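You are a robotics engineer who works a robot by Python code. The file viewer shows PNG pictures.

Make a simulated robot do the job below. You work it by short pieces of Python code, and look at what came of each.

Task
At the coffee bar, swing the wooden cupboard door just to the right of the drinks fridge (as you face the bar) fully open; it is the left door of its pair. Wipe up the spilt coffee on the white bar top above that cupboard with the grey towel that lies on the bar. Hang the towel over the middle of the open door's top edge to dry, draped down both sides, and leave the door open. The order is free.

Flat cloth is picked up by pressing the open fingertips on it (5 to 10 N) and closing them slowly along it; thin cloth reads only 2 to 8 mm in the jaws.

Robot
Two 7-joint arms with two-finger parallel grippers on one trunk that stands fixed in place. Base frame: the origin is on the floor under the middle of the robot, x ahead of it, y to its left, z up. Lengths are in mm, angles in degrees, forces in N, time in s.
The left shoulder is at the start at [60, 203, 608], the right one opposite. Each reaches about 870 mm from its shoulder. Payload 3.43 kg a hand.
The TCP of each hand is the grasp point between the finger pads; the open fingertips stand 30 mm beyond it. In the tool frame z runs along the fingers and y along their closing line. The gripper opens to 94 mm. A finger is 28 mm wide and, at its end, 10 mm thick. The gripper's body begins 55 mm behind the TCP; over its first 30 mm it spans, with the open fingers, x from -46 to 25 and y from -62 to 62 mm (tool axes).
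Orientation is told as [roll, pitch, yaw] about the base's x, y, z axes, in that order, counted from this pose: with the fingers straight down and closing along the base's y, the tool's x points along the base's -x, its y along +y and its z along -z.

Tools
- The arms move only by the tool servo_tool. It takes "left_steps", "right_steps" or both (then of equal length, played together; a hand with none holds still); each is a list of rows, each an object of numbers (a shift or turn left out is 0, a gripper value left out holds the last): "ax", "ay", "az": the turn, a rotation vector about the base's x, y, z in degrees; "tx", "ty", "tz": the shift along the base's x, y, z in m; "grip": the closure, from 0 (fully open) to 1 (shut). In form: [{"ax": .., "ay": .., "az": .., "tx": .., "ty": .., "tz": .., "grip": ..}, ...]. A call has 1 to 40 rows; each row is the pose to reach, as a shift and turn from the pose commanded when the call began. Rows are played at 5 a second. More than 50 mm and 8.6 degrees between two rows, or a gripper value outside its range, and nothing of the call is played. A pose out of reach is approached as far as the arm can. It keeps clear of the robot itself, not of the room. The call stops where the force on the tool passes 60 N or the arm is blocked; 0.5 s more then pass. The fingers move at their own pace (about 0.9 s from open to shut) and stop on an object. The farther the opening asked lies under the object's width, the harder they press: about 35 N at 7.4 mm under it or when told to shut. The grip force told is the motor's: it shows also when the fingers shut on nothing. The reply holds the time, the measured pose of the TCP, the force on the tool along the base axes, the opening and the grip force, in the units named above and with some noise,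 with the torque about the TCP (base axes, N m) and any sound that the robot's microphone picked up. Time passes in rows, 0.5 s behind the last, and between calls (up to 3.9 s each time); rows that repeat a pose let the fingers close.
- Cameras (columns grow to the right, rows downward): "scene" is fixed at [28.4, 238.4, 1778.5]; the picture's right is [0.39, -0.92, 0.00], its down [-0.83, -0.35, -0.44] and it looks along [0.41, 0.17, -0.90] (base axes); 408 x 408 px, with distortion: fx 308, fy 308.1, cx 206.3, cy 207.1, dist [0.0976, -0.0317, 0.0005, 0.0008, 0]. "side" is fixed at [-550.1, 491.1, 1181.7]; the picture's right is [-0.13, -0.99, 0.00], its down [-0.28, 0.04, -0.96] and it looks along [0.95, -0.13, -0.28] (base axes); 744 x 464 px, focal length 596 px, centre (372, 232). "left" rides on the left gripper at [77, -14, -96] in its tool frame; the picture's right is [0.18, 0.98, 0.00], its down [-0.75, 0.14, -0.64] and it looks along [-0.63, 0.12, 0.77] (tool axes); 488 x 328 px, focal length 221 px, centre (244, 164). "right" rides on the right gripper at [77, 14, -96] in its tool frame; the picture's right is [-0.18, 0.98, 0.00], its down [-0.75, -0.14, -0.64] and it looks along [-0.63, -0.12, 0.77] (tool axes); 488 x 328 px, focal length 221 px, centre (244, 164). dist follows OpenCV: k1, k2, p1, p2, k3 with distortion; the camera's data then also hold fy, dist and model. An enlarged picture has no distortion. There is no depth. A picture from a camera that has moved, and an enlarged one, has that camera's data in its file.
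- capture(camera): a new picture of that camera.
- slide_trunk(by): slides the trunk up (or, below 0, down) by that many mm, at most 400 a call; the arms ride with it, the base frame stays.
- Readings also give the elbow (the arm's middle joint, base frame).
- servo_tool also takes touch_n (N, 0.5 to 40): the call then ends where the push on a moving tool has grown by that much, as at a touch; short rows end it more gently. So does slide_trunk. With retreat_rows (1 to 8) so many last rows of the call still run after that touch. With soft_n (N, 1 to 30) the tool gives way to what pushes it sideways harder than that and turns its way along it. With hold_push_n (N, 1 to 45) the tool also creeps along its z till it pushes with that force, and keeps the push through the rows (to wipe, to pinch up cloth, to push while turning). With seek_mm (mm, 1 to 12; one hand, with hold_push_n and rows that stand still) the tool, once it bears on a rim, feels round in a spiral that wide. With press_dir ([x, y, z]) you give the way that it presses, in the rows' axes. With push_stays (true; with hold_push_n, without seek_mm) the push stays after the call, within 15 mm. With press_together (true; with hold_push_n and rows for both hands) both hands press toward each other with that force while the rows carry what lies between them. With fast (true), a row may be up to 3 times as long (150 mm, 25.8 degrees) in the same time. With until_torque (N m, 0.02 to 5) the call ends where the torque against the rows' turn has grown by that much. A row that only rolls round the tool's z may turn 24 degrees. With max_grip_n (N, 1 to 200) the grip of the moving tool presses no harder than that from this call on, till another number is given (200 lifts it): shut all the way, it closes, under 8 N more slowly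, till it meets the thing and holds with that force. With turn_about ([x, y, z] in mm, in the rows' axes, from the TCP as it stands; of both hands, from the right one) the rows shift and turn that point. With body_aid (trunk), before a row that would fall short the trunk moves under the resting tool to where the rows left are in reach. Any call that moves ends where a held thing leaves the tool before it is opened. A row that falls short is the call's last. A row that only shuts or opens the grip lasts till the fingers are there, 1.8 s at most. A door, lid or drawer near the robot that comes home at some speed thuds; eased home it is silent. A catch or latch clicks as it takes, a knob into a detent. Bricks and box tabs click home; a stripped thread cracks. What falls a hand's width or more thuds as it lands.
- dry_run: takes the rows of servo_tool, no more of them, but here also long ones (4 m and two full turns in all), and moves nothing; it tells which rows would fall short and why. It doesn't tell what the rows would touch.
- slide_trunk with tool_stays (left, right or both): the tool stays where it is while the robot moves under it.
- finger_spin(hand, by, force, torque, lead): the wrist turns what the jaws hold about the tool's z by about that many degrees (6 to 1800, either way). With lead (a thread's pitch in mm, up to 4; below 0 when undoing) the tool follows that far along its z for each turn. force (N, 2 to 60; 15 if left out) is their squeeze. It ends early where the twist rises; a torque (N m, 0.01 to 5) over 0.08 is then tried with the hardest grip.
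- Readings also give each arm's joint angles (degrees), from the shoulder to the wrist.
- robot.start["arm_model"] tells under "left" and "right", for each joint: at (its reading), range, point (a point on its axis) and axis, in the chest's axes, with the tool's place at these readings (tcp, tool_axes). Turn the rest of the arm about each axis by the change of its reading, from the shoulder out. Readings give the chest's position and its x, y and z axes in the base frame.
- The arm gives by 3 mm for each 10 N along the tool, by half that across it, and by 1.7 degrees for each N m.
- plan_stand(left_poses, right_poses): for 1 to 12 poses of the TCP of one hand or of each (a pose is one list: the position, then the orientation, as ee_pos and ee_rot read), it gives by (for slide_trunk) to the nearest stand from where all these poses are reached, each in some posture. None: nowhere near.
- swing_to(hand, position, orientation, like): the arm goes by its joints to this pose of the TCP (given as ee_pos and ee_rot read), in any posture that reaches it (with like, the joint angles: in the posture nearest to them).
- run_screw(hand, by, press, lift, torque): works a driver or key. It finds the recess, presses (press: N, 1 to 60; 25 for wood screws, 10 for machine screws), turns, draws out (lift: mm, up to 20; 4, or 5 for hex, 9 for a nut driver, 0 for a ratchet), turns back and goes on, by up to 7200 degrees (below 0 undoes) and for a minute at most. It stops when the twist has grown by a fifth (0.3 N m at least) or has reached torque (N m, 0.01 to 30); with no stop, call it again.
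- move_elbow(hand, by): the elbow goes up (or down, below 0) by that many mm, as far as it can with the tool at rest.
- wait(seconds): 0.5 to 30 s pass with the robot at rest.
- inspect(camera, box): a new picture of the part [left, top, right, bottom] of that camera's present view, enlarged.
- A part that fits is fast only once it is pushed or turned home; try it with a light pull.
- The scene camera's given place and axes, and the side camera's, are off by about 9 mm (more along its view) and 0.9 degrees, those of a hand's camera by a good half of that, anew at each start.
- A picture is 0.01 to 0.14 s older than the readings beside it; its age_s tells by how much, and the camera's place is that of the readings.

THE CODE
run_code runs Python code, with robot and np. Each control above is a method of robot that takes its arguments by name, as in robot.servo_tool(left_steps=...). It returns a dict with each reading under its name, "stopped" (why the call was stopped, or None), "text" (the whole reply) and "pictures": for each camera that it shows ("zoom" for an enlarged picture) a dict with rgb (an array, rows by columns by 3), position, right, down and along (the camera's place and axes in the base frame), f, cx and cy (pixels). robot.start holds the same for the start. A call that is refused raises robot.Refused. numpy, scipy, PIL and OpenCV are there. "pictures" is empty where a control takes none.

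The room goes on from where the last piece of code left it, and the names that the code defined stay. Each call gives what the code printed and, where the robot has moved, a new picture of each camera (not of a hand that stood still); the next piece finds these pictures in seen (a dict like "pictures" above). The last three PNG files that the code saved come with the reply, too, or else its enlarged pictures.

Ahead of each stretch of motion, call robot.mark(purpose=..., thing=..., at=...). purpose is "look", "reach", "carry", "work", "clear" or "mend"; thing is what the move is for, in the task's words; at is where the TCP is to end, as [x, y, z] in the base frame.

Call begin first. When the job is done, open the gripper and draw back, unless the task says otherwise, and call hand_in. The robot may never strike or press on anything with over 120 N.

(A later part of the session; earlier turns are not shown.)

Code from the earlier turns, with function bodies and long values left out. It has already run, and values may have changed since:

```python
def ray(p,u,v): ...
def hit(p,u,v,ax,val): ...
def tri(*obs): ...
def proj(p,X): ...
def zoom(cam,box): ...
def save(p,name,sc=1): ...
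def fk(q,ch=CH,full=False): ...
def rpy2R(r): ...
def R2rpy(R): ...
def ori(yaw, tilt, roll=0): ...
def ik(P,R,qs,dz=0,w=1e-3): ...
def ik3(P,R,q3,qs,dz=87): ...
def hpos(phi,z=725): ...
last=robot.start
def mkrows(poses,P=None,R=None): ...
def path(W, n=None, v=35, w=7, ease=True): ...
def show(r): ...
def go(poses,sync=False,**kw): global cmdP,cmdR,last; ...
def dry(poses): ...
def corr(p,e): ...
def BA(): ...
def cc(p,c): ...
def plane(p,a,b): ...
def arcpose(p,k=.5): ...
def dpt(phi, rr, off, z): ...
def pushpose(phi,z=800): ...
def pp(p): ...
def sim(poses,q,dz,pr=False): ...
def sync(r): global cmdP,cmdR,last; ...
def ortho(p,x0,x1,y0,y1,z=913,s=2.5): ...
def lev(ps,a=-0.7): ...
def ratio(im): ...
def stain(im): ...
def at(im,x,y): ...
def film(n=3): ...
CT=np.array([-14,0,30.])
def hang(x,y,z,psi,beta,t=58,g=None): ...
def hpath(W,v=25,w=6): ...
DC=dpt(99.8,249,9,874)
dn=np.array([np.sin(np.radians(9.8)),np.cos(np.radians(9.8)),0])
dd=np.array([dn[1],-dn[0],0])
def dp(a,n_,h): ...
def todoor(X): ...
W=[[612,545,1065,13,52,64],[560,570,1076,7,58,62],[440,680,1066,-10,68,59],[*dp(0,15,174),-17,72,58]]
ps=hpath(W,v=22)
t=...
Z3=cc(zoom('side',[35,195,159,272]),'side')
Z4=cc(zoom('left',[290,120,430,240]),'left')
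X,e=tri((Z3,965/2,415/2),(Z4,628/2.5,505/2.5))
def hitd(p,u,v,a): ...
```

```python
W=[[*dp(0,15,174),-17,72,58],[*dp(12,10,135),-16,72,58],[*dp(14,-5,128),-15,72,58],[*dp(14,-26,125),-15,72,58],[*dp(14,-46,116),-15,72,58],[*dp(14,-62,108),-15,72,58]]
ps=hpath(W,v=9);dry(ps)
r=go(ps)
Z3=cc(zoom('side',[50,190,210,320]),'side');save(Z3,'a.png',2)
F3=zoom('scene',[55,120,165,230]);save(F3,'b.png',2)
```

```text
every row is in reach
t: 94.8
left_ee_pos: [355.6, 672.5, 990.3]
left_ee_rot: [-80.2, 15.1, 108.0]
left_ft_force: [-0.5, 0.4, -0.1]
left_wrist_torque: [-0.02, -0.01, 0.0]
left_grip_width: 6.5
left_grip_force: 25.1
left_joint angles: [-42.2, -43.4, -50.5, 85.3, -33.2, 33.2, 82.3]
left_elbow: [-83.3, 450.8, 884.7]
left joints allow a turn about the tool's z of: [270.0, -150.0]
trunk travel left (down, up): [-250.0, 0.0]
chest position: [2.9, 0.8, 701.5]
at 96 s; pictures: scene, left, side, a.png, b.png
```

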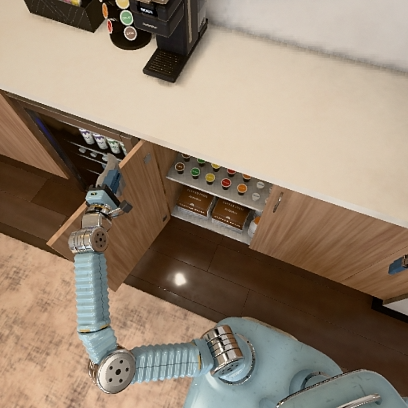

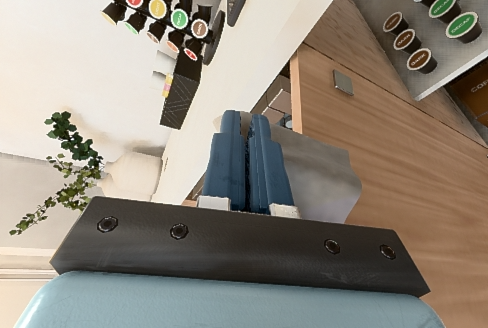

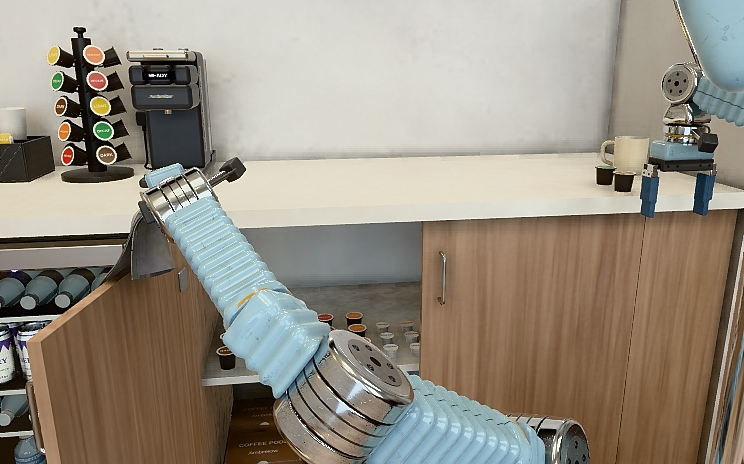

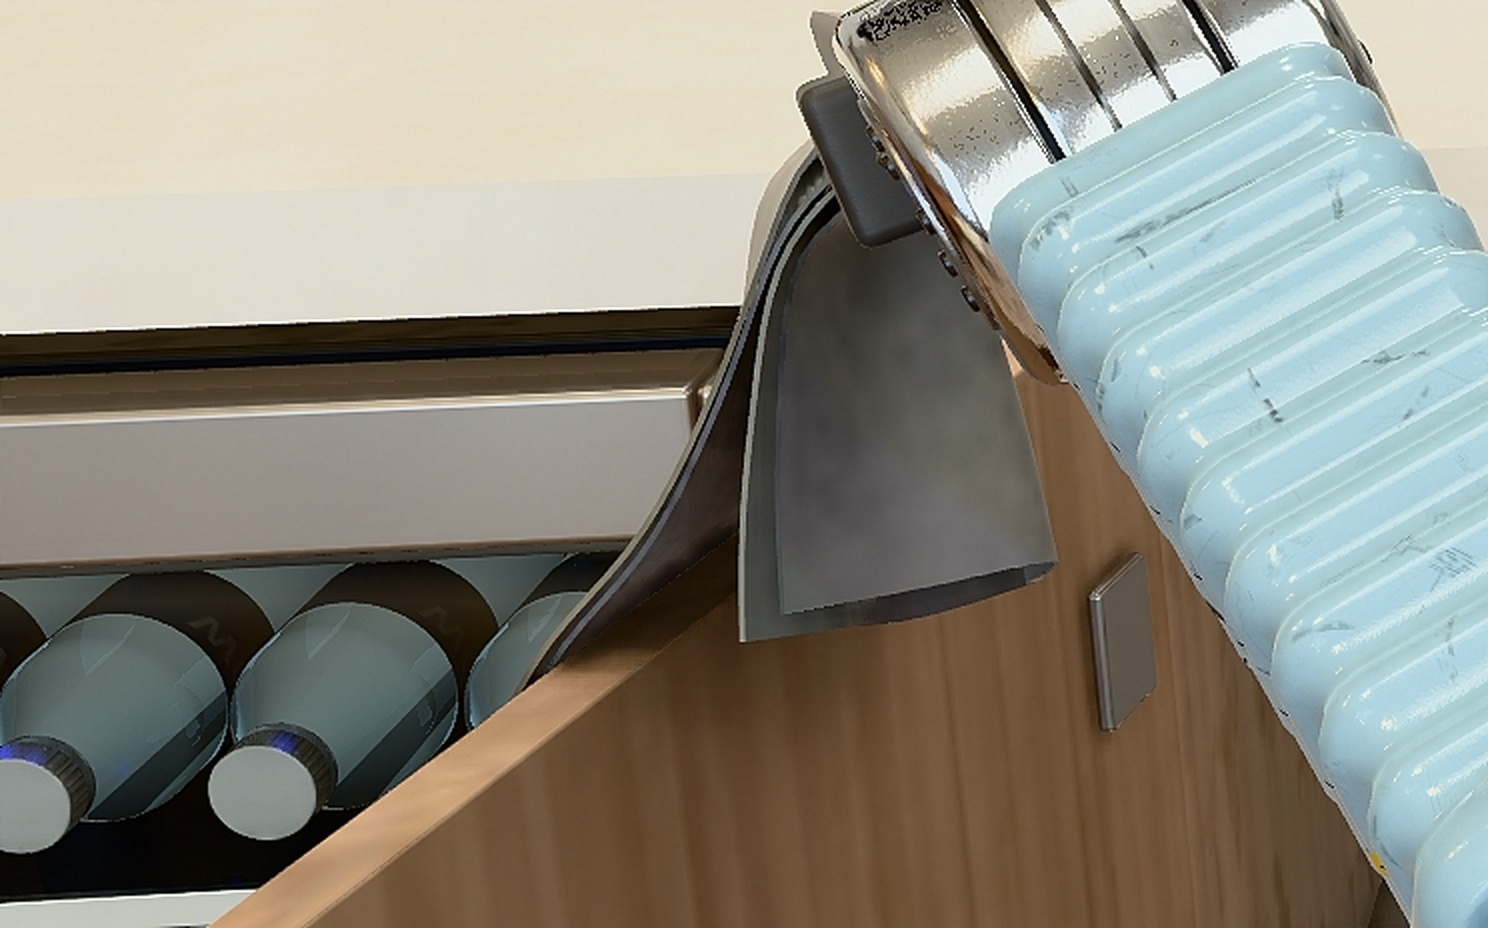

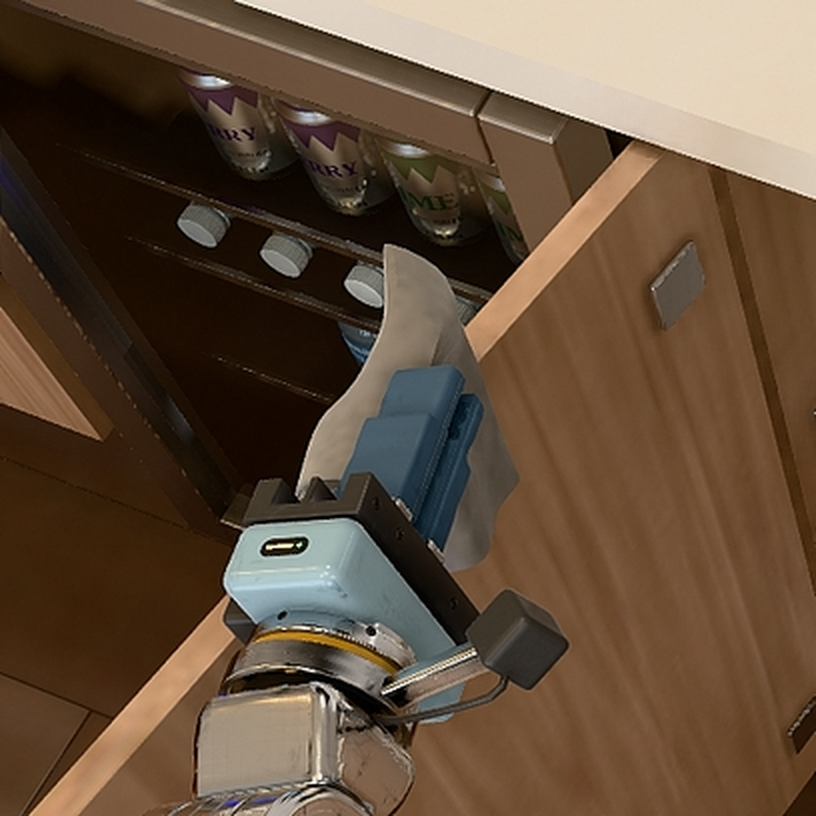

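```python
W=[[*dp(14,-62,108),-15,72,58],[*dp(14,-56,86),-15,70,58],[*dp(14,-38,60),-15,65,58],[*dp(14,-27,36),-15,60,58],[*dp(14,-23,20),-15,58,58]]
ps=hpath(W,v=9);dry(ps)
robot.mark(purpose='carry',thing='grey towel',at=list(ps[-1][0].round(0)))
r=go(ps)
Z3=cc(zoom('side',[50,230,230,390]),'side');save(Z3,'a.png',2)
F3=zoom('scene',[60,135,170,245]);save(F3,'b.png',2)
```

```text
every row is in reach
t: 102.7
left_ee_pos: [362.3, 713.5, 907.8]
left_ee_rot: [-71.7, 26.4, 111.4]
left_ft_force: [0.3, 0.4, -0.6]
left_wrist_torque: [0.03, 0.03, 0.04]
left_grip_width: 6.5
left_grip_force: 24.7
left_joint angles: [-49.4, -46.3, -62.0, 82.0, -30.6, 37.2, 84.5]
left_elbow: [-69.7, 475.6, 860.7]
left joints allow a turn about the tool's z of: [280.0, -140.0]
trunk travel left (down, up): [-250.0, 0.0]
chest position: [4.0, 0.7, 700.3]
at 104 s; pictures: scene, left, side, a.png, b.png
```

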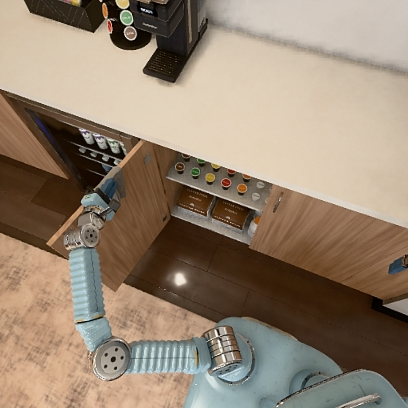

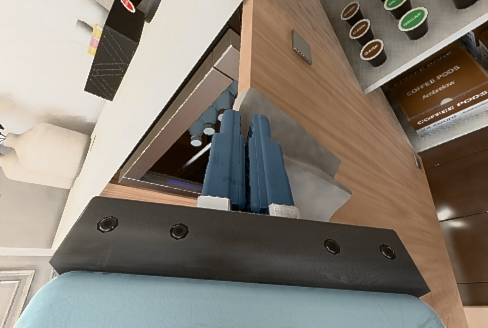

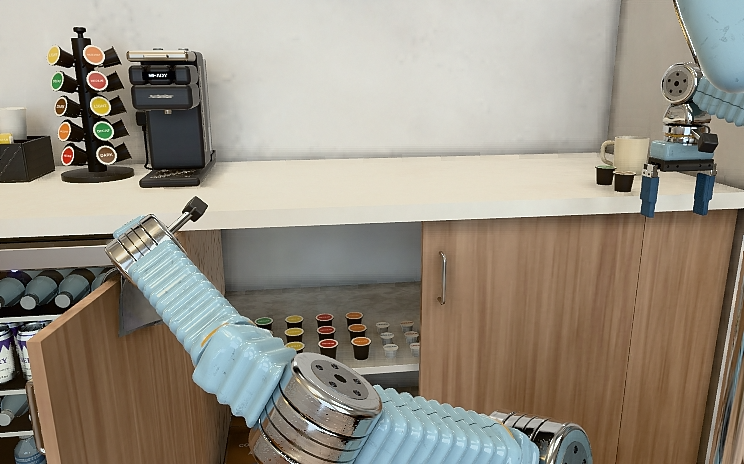

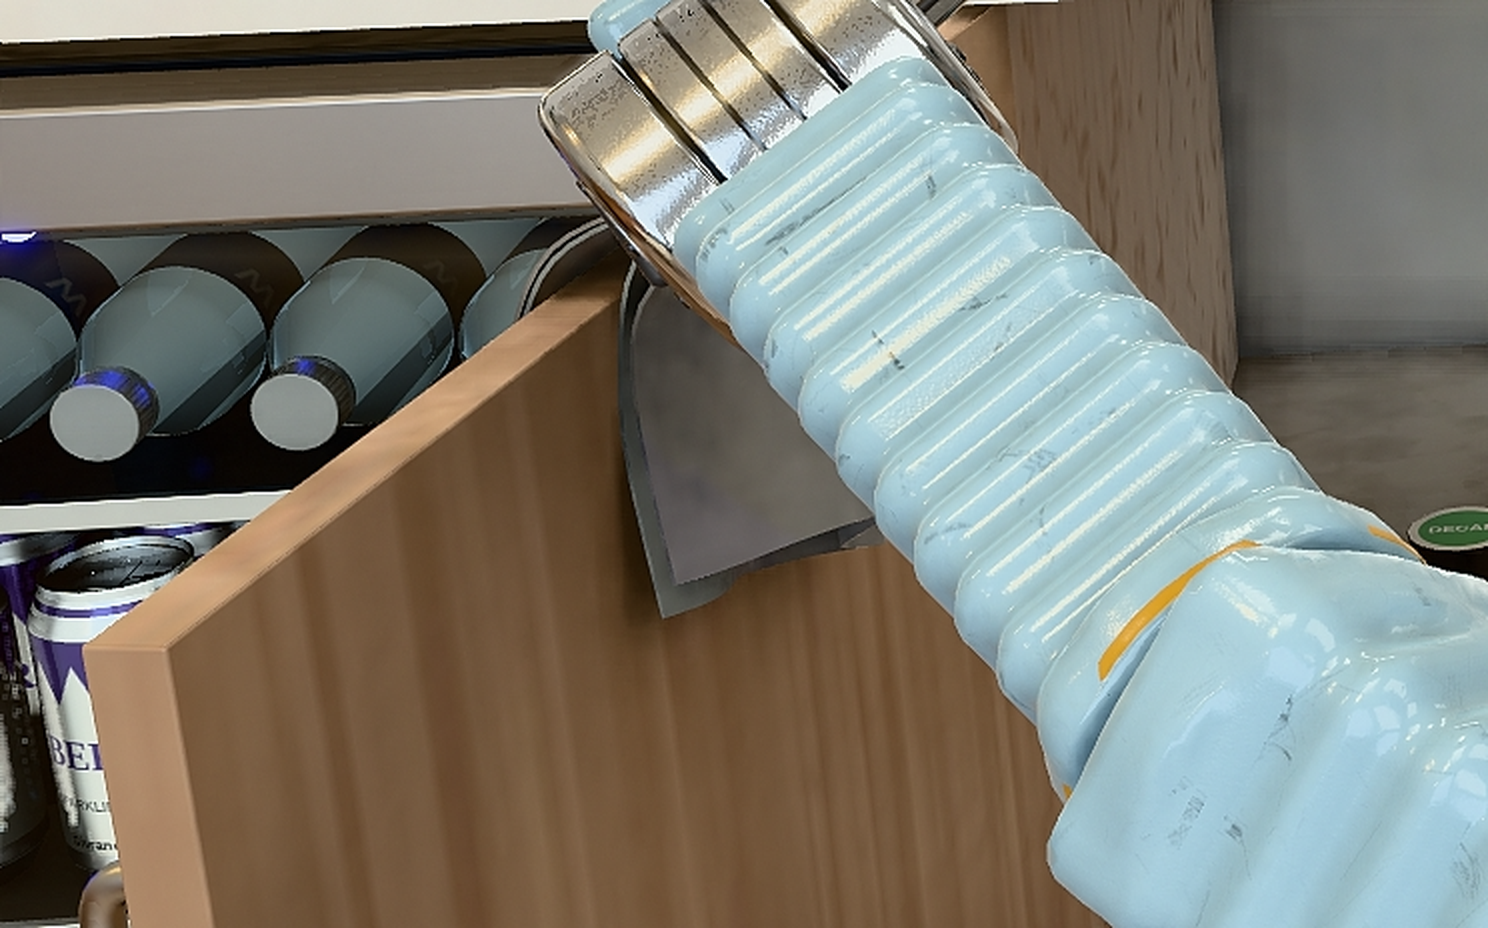

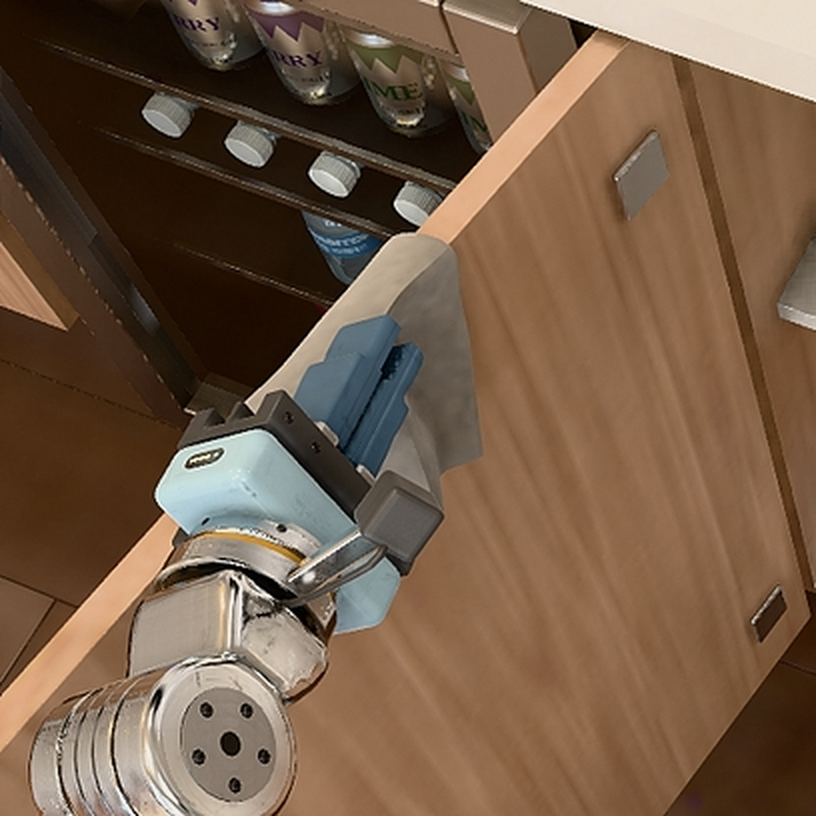

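```python
robot.mark(purpose='clear',thing='grey towel',at=[345,640,965])
p0=hang(*dp(14,-23,20),-15,58)
ps=[(p0[0],p0[1],0.85),(p0[0],p0[1],0.75)]
W=[[*dp(14,-23,20),-15,58,58,0.72],[*dp(10,-50,42),-15,58,58,0.68],[*dp(5,-95,80),-15,55,58,0.4]]
ps+=hpath(W,v=16)
r=go(ps)
Z3=cc(zoom('side',[50,230,230,390]),'side');save(Z3,'a.png',2)
F3=zoom('scene',[60,135,170,245]);save(F3,'b.png',2)
```

```text
t: 107.4
left_ee_pos: [342.2, 645.2, 969.9]
left_ee_rot: [-69.7, 29.2, 112.4]
left_ft_force: [0.2, 0.3, -0.5]
left_wrist_torque: [-0.04, -0.03, 0.02]
left_grip_width: 57.1
left_grip_force: 0.0
left_joint angles: [-35.0, -40.8, -48.5, 87.5, -25.4, 40.2, 93.4]
left_elbow: [-93.8, 432.0, 904.5]
left joints allow a turn about the tool's z of: [290.0, -130.0]
trunk travel left (down, up): [-250.0, 0.0]
chest position: [4.0, 0.6, 700.3]
at 107 s; pictures: scene, left, side, a.png, b.png
```

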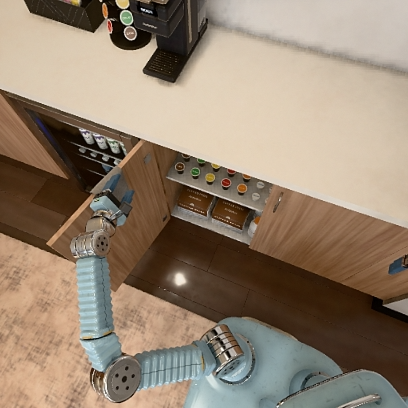

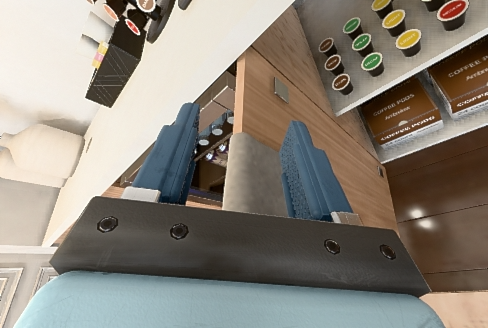

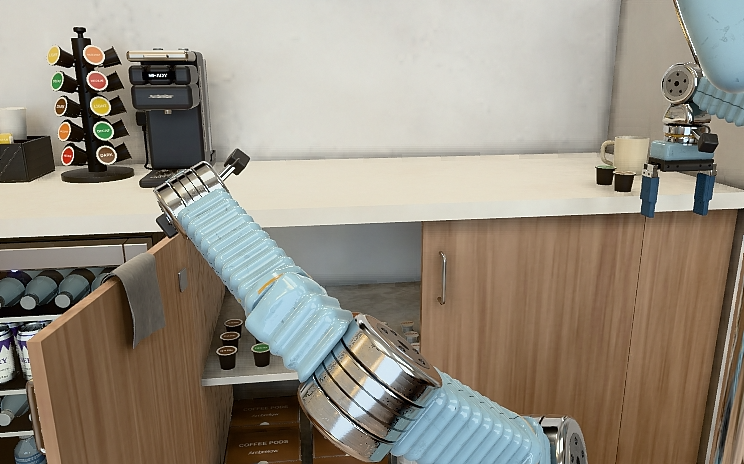

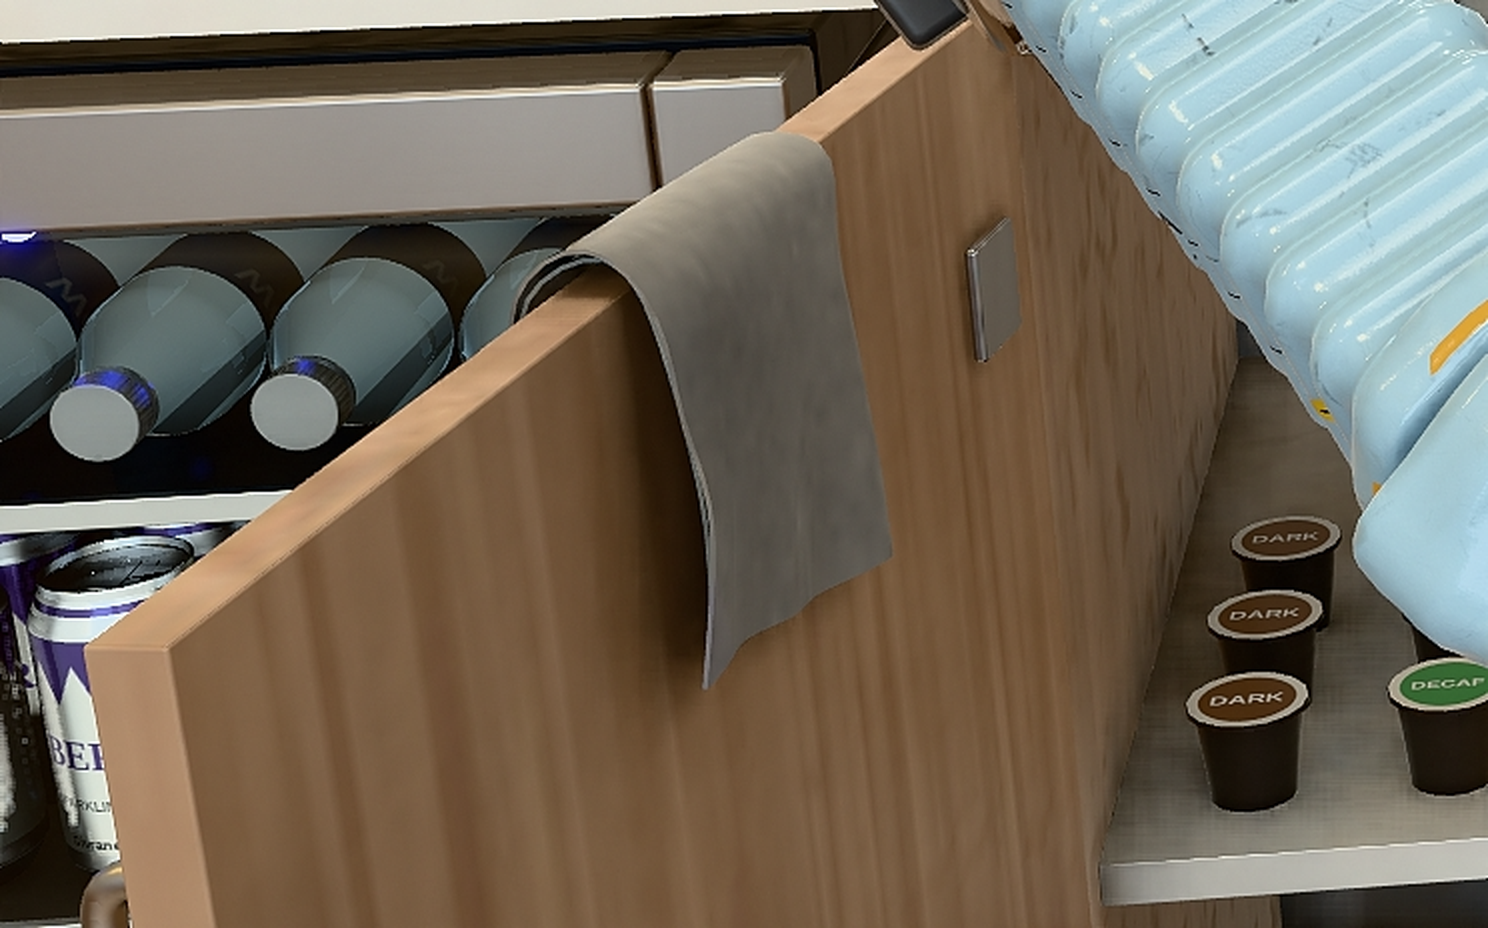

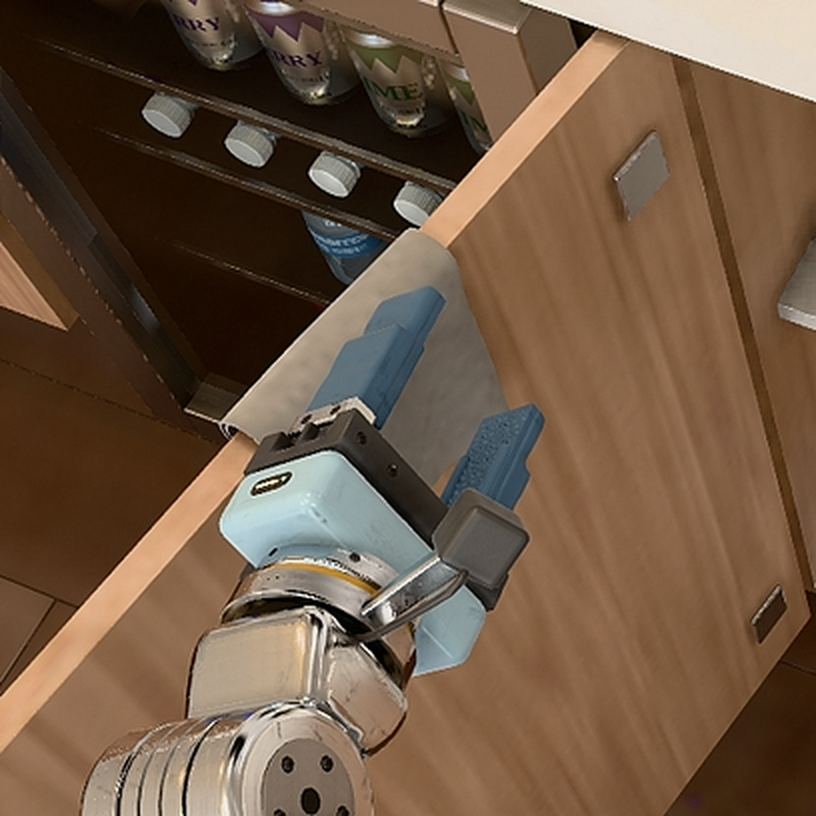

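```python
W=[[*dp(5,-95,80),-15,55,58,0.4],[*dp(35,-240,115),-15,45,58,0.0]]
ps=hpath(W,v=30)
robot.mark(purpose='clear',thing='grey towel',at=list(ps[-1][0].round(0)))
r=go(ps)
Z5=cc(zoom('side',[50,230,230,390]),'side');save(Z5,'a.png',2)
F5=cc(zoom('scene',[35,135,165,265]),'scene');save(F5,'b.png',2)
O=film();save(np.hstack([O,np.dstack([stain(O)]*3)]),'c.png')
F3c=cc(F3,'scene')
print('top ends',todoor(hit(F3c,430/2,235/2,2,880)),todoor(hit(F3c,232/2,425/2,2,884)))
print('inner corners',hitd(Z3,706/2,688/2,-62),hitd(Z3,890/2,555/2,60))
```

```text
t: 109.6
left_ee_pos: [348.2, 500.0, 1009.6]
left_ee_rot: [-61.9, 36.9, 116.6]
left_ft_force: [-0.6, 0.2, -0.3]
left_wrist_torque: [-0.01, 0.02, -0.01]
left_grip_width: 92.7
left_grip_force: 0.1
left_joint angles: [-14.8, -38.1, -22.9, 100.8, -23.8, 42.0, 117.7]
left_elbow: [-119.6, 359.5, 949.3]
left joints allow a turn about the tool's z of: [320.0, -110.0]
trunk travel left (down, up): [-250.0, 0.0]
chest position: [4.1, -0.8, 702.0]
[(330, 0.81), (340, 0.807), (350, 0.806), (360, 0.809), (370, 0.806), (380, 0.807), (390, 0.807), (400, 0.813), (410, 0.816), (420, 0.809), (430, 0.808), (440, 0.811), (450, 0.811), (460, 0.814), (470, 0.816), (480, 0.823), (490, 0.821)]
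top ends [85. -2.  6.] [-42.   7.  10.]
inner corners [ -62.  -30. -102.] [  60.  -31. -120.]
at 110 s; pictures: scene, left, side, a.png, b.png, c.png
```

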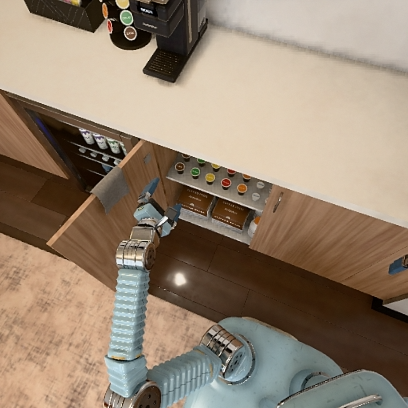

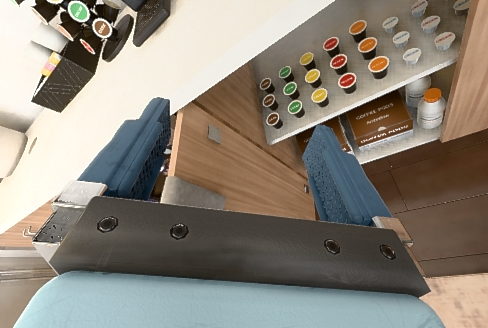

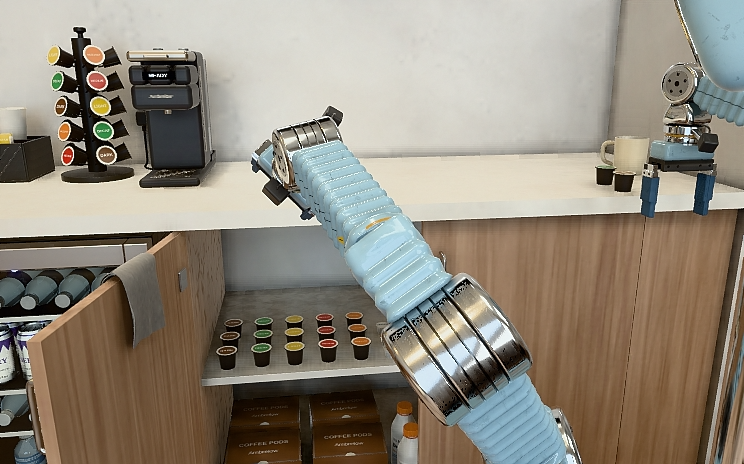

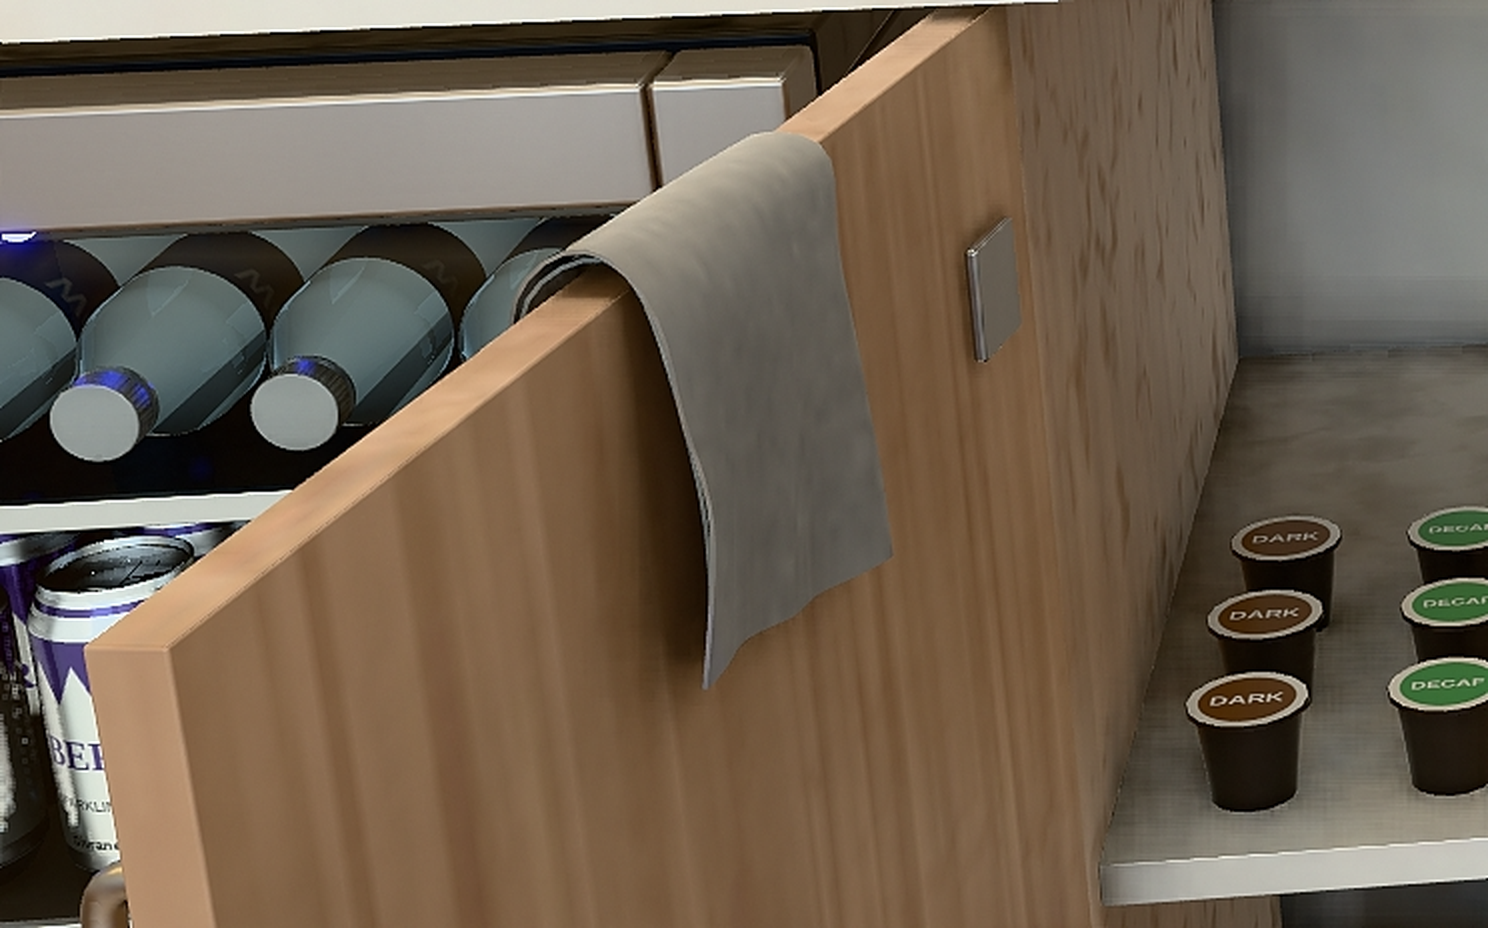

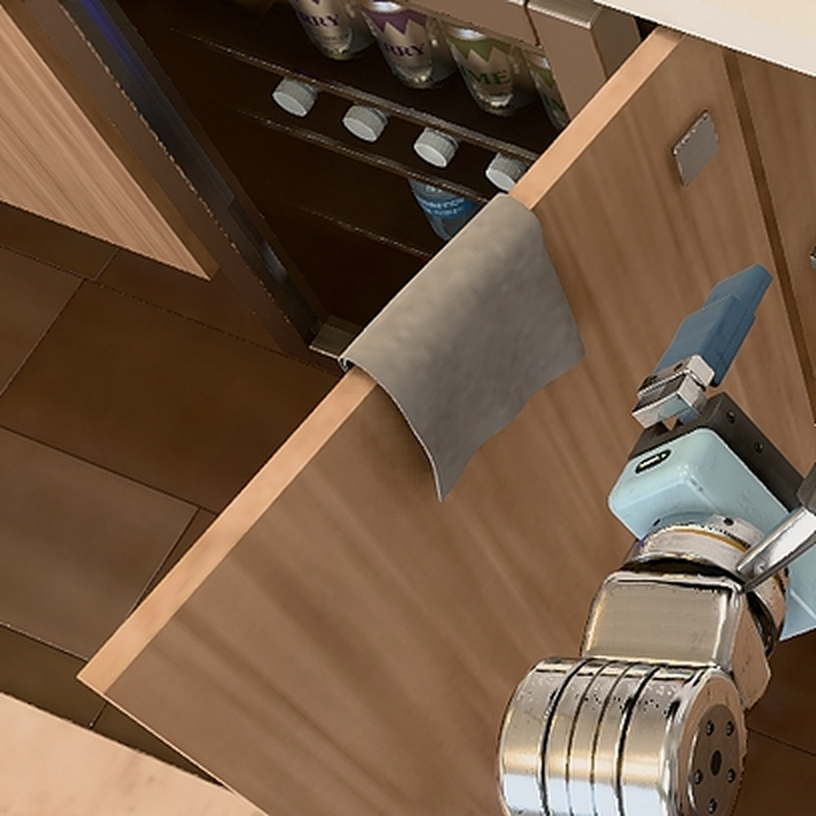

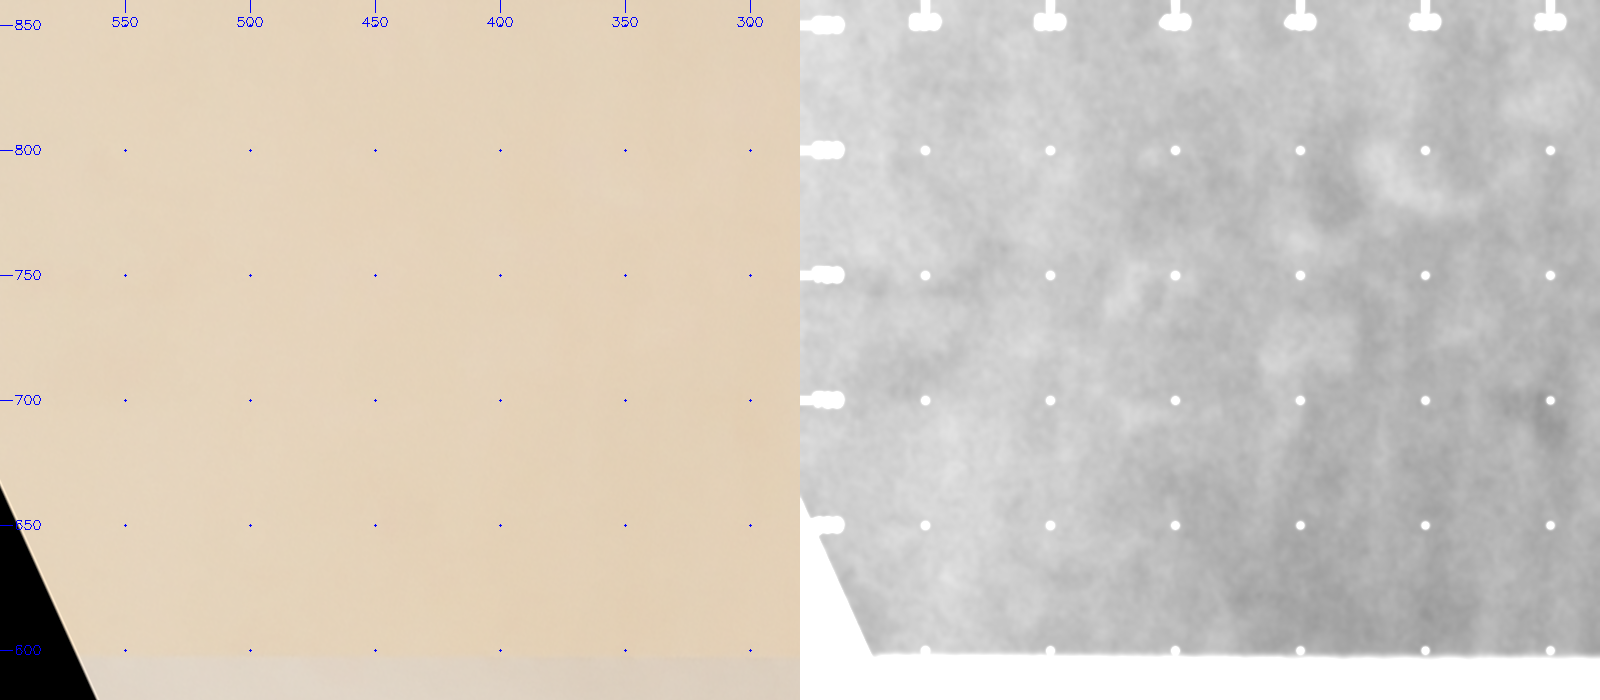

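Request:
hand_in()

```text
Handed in.
```

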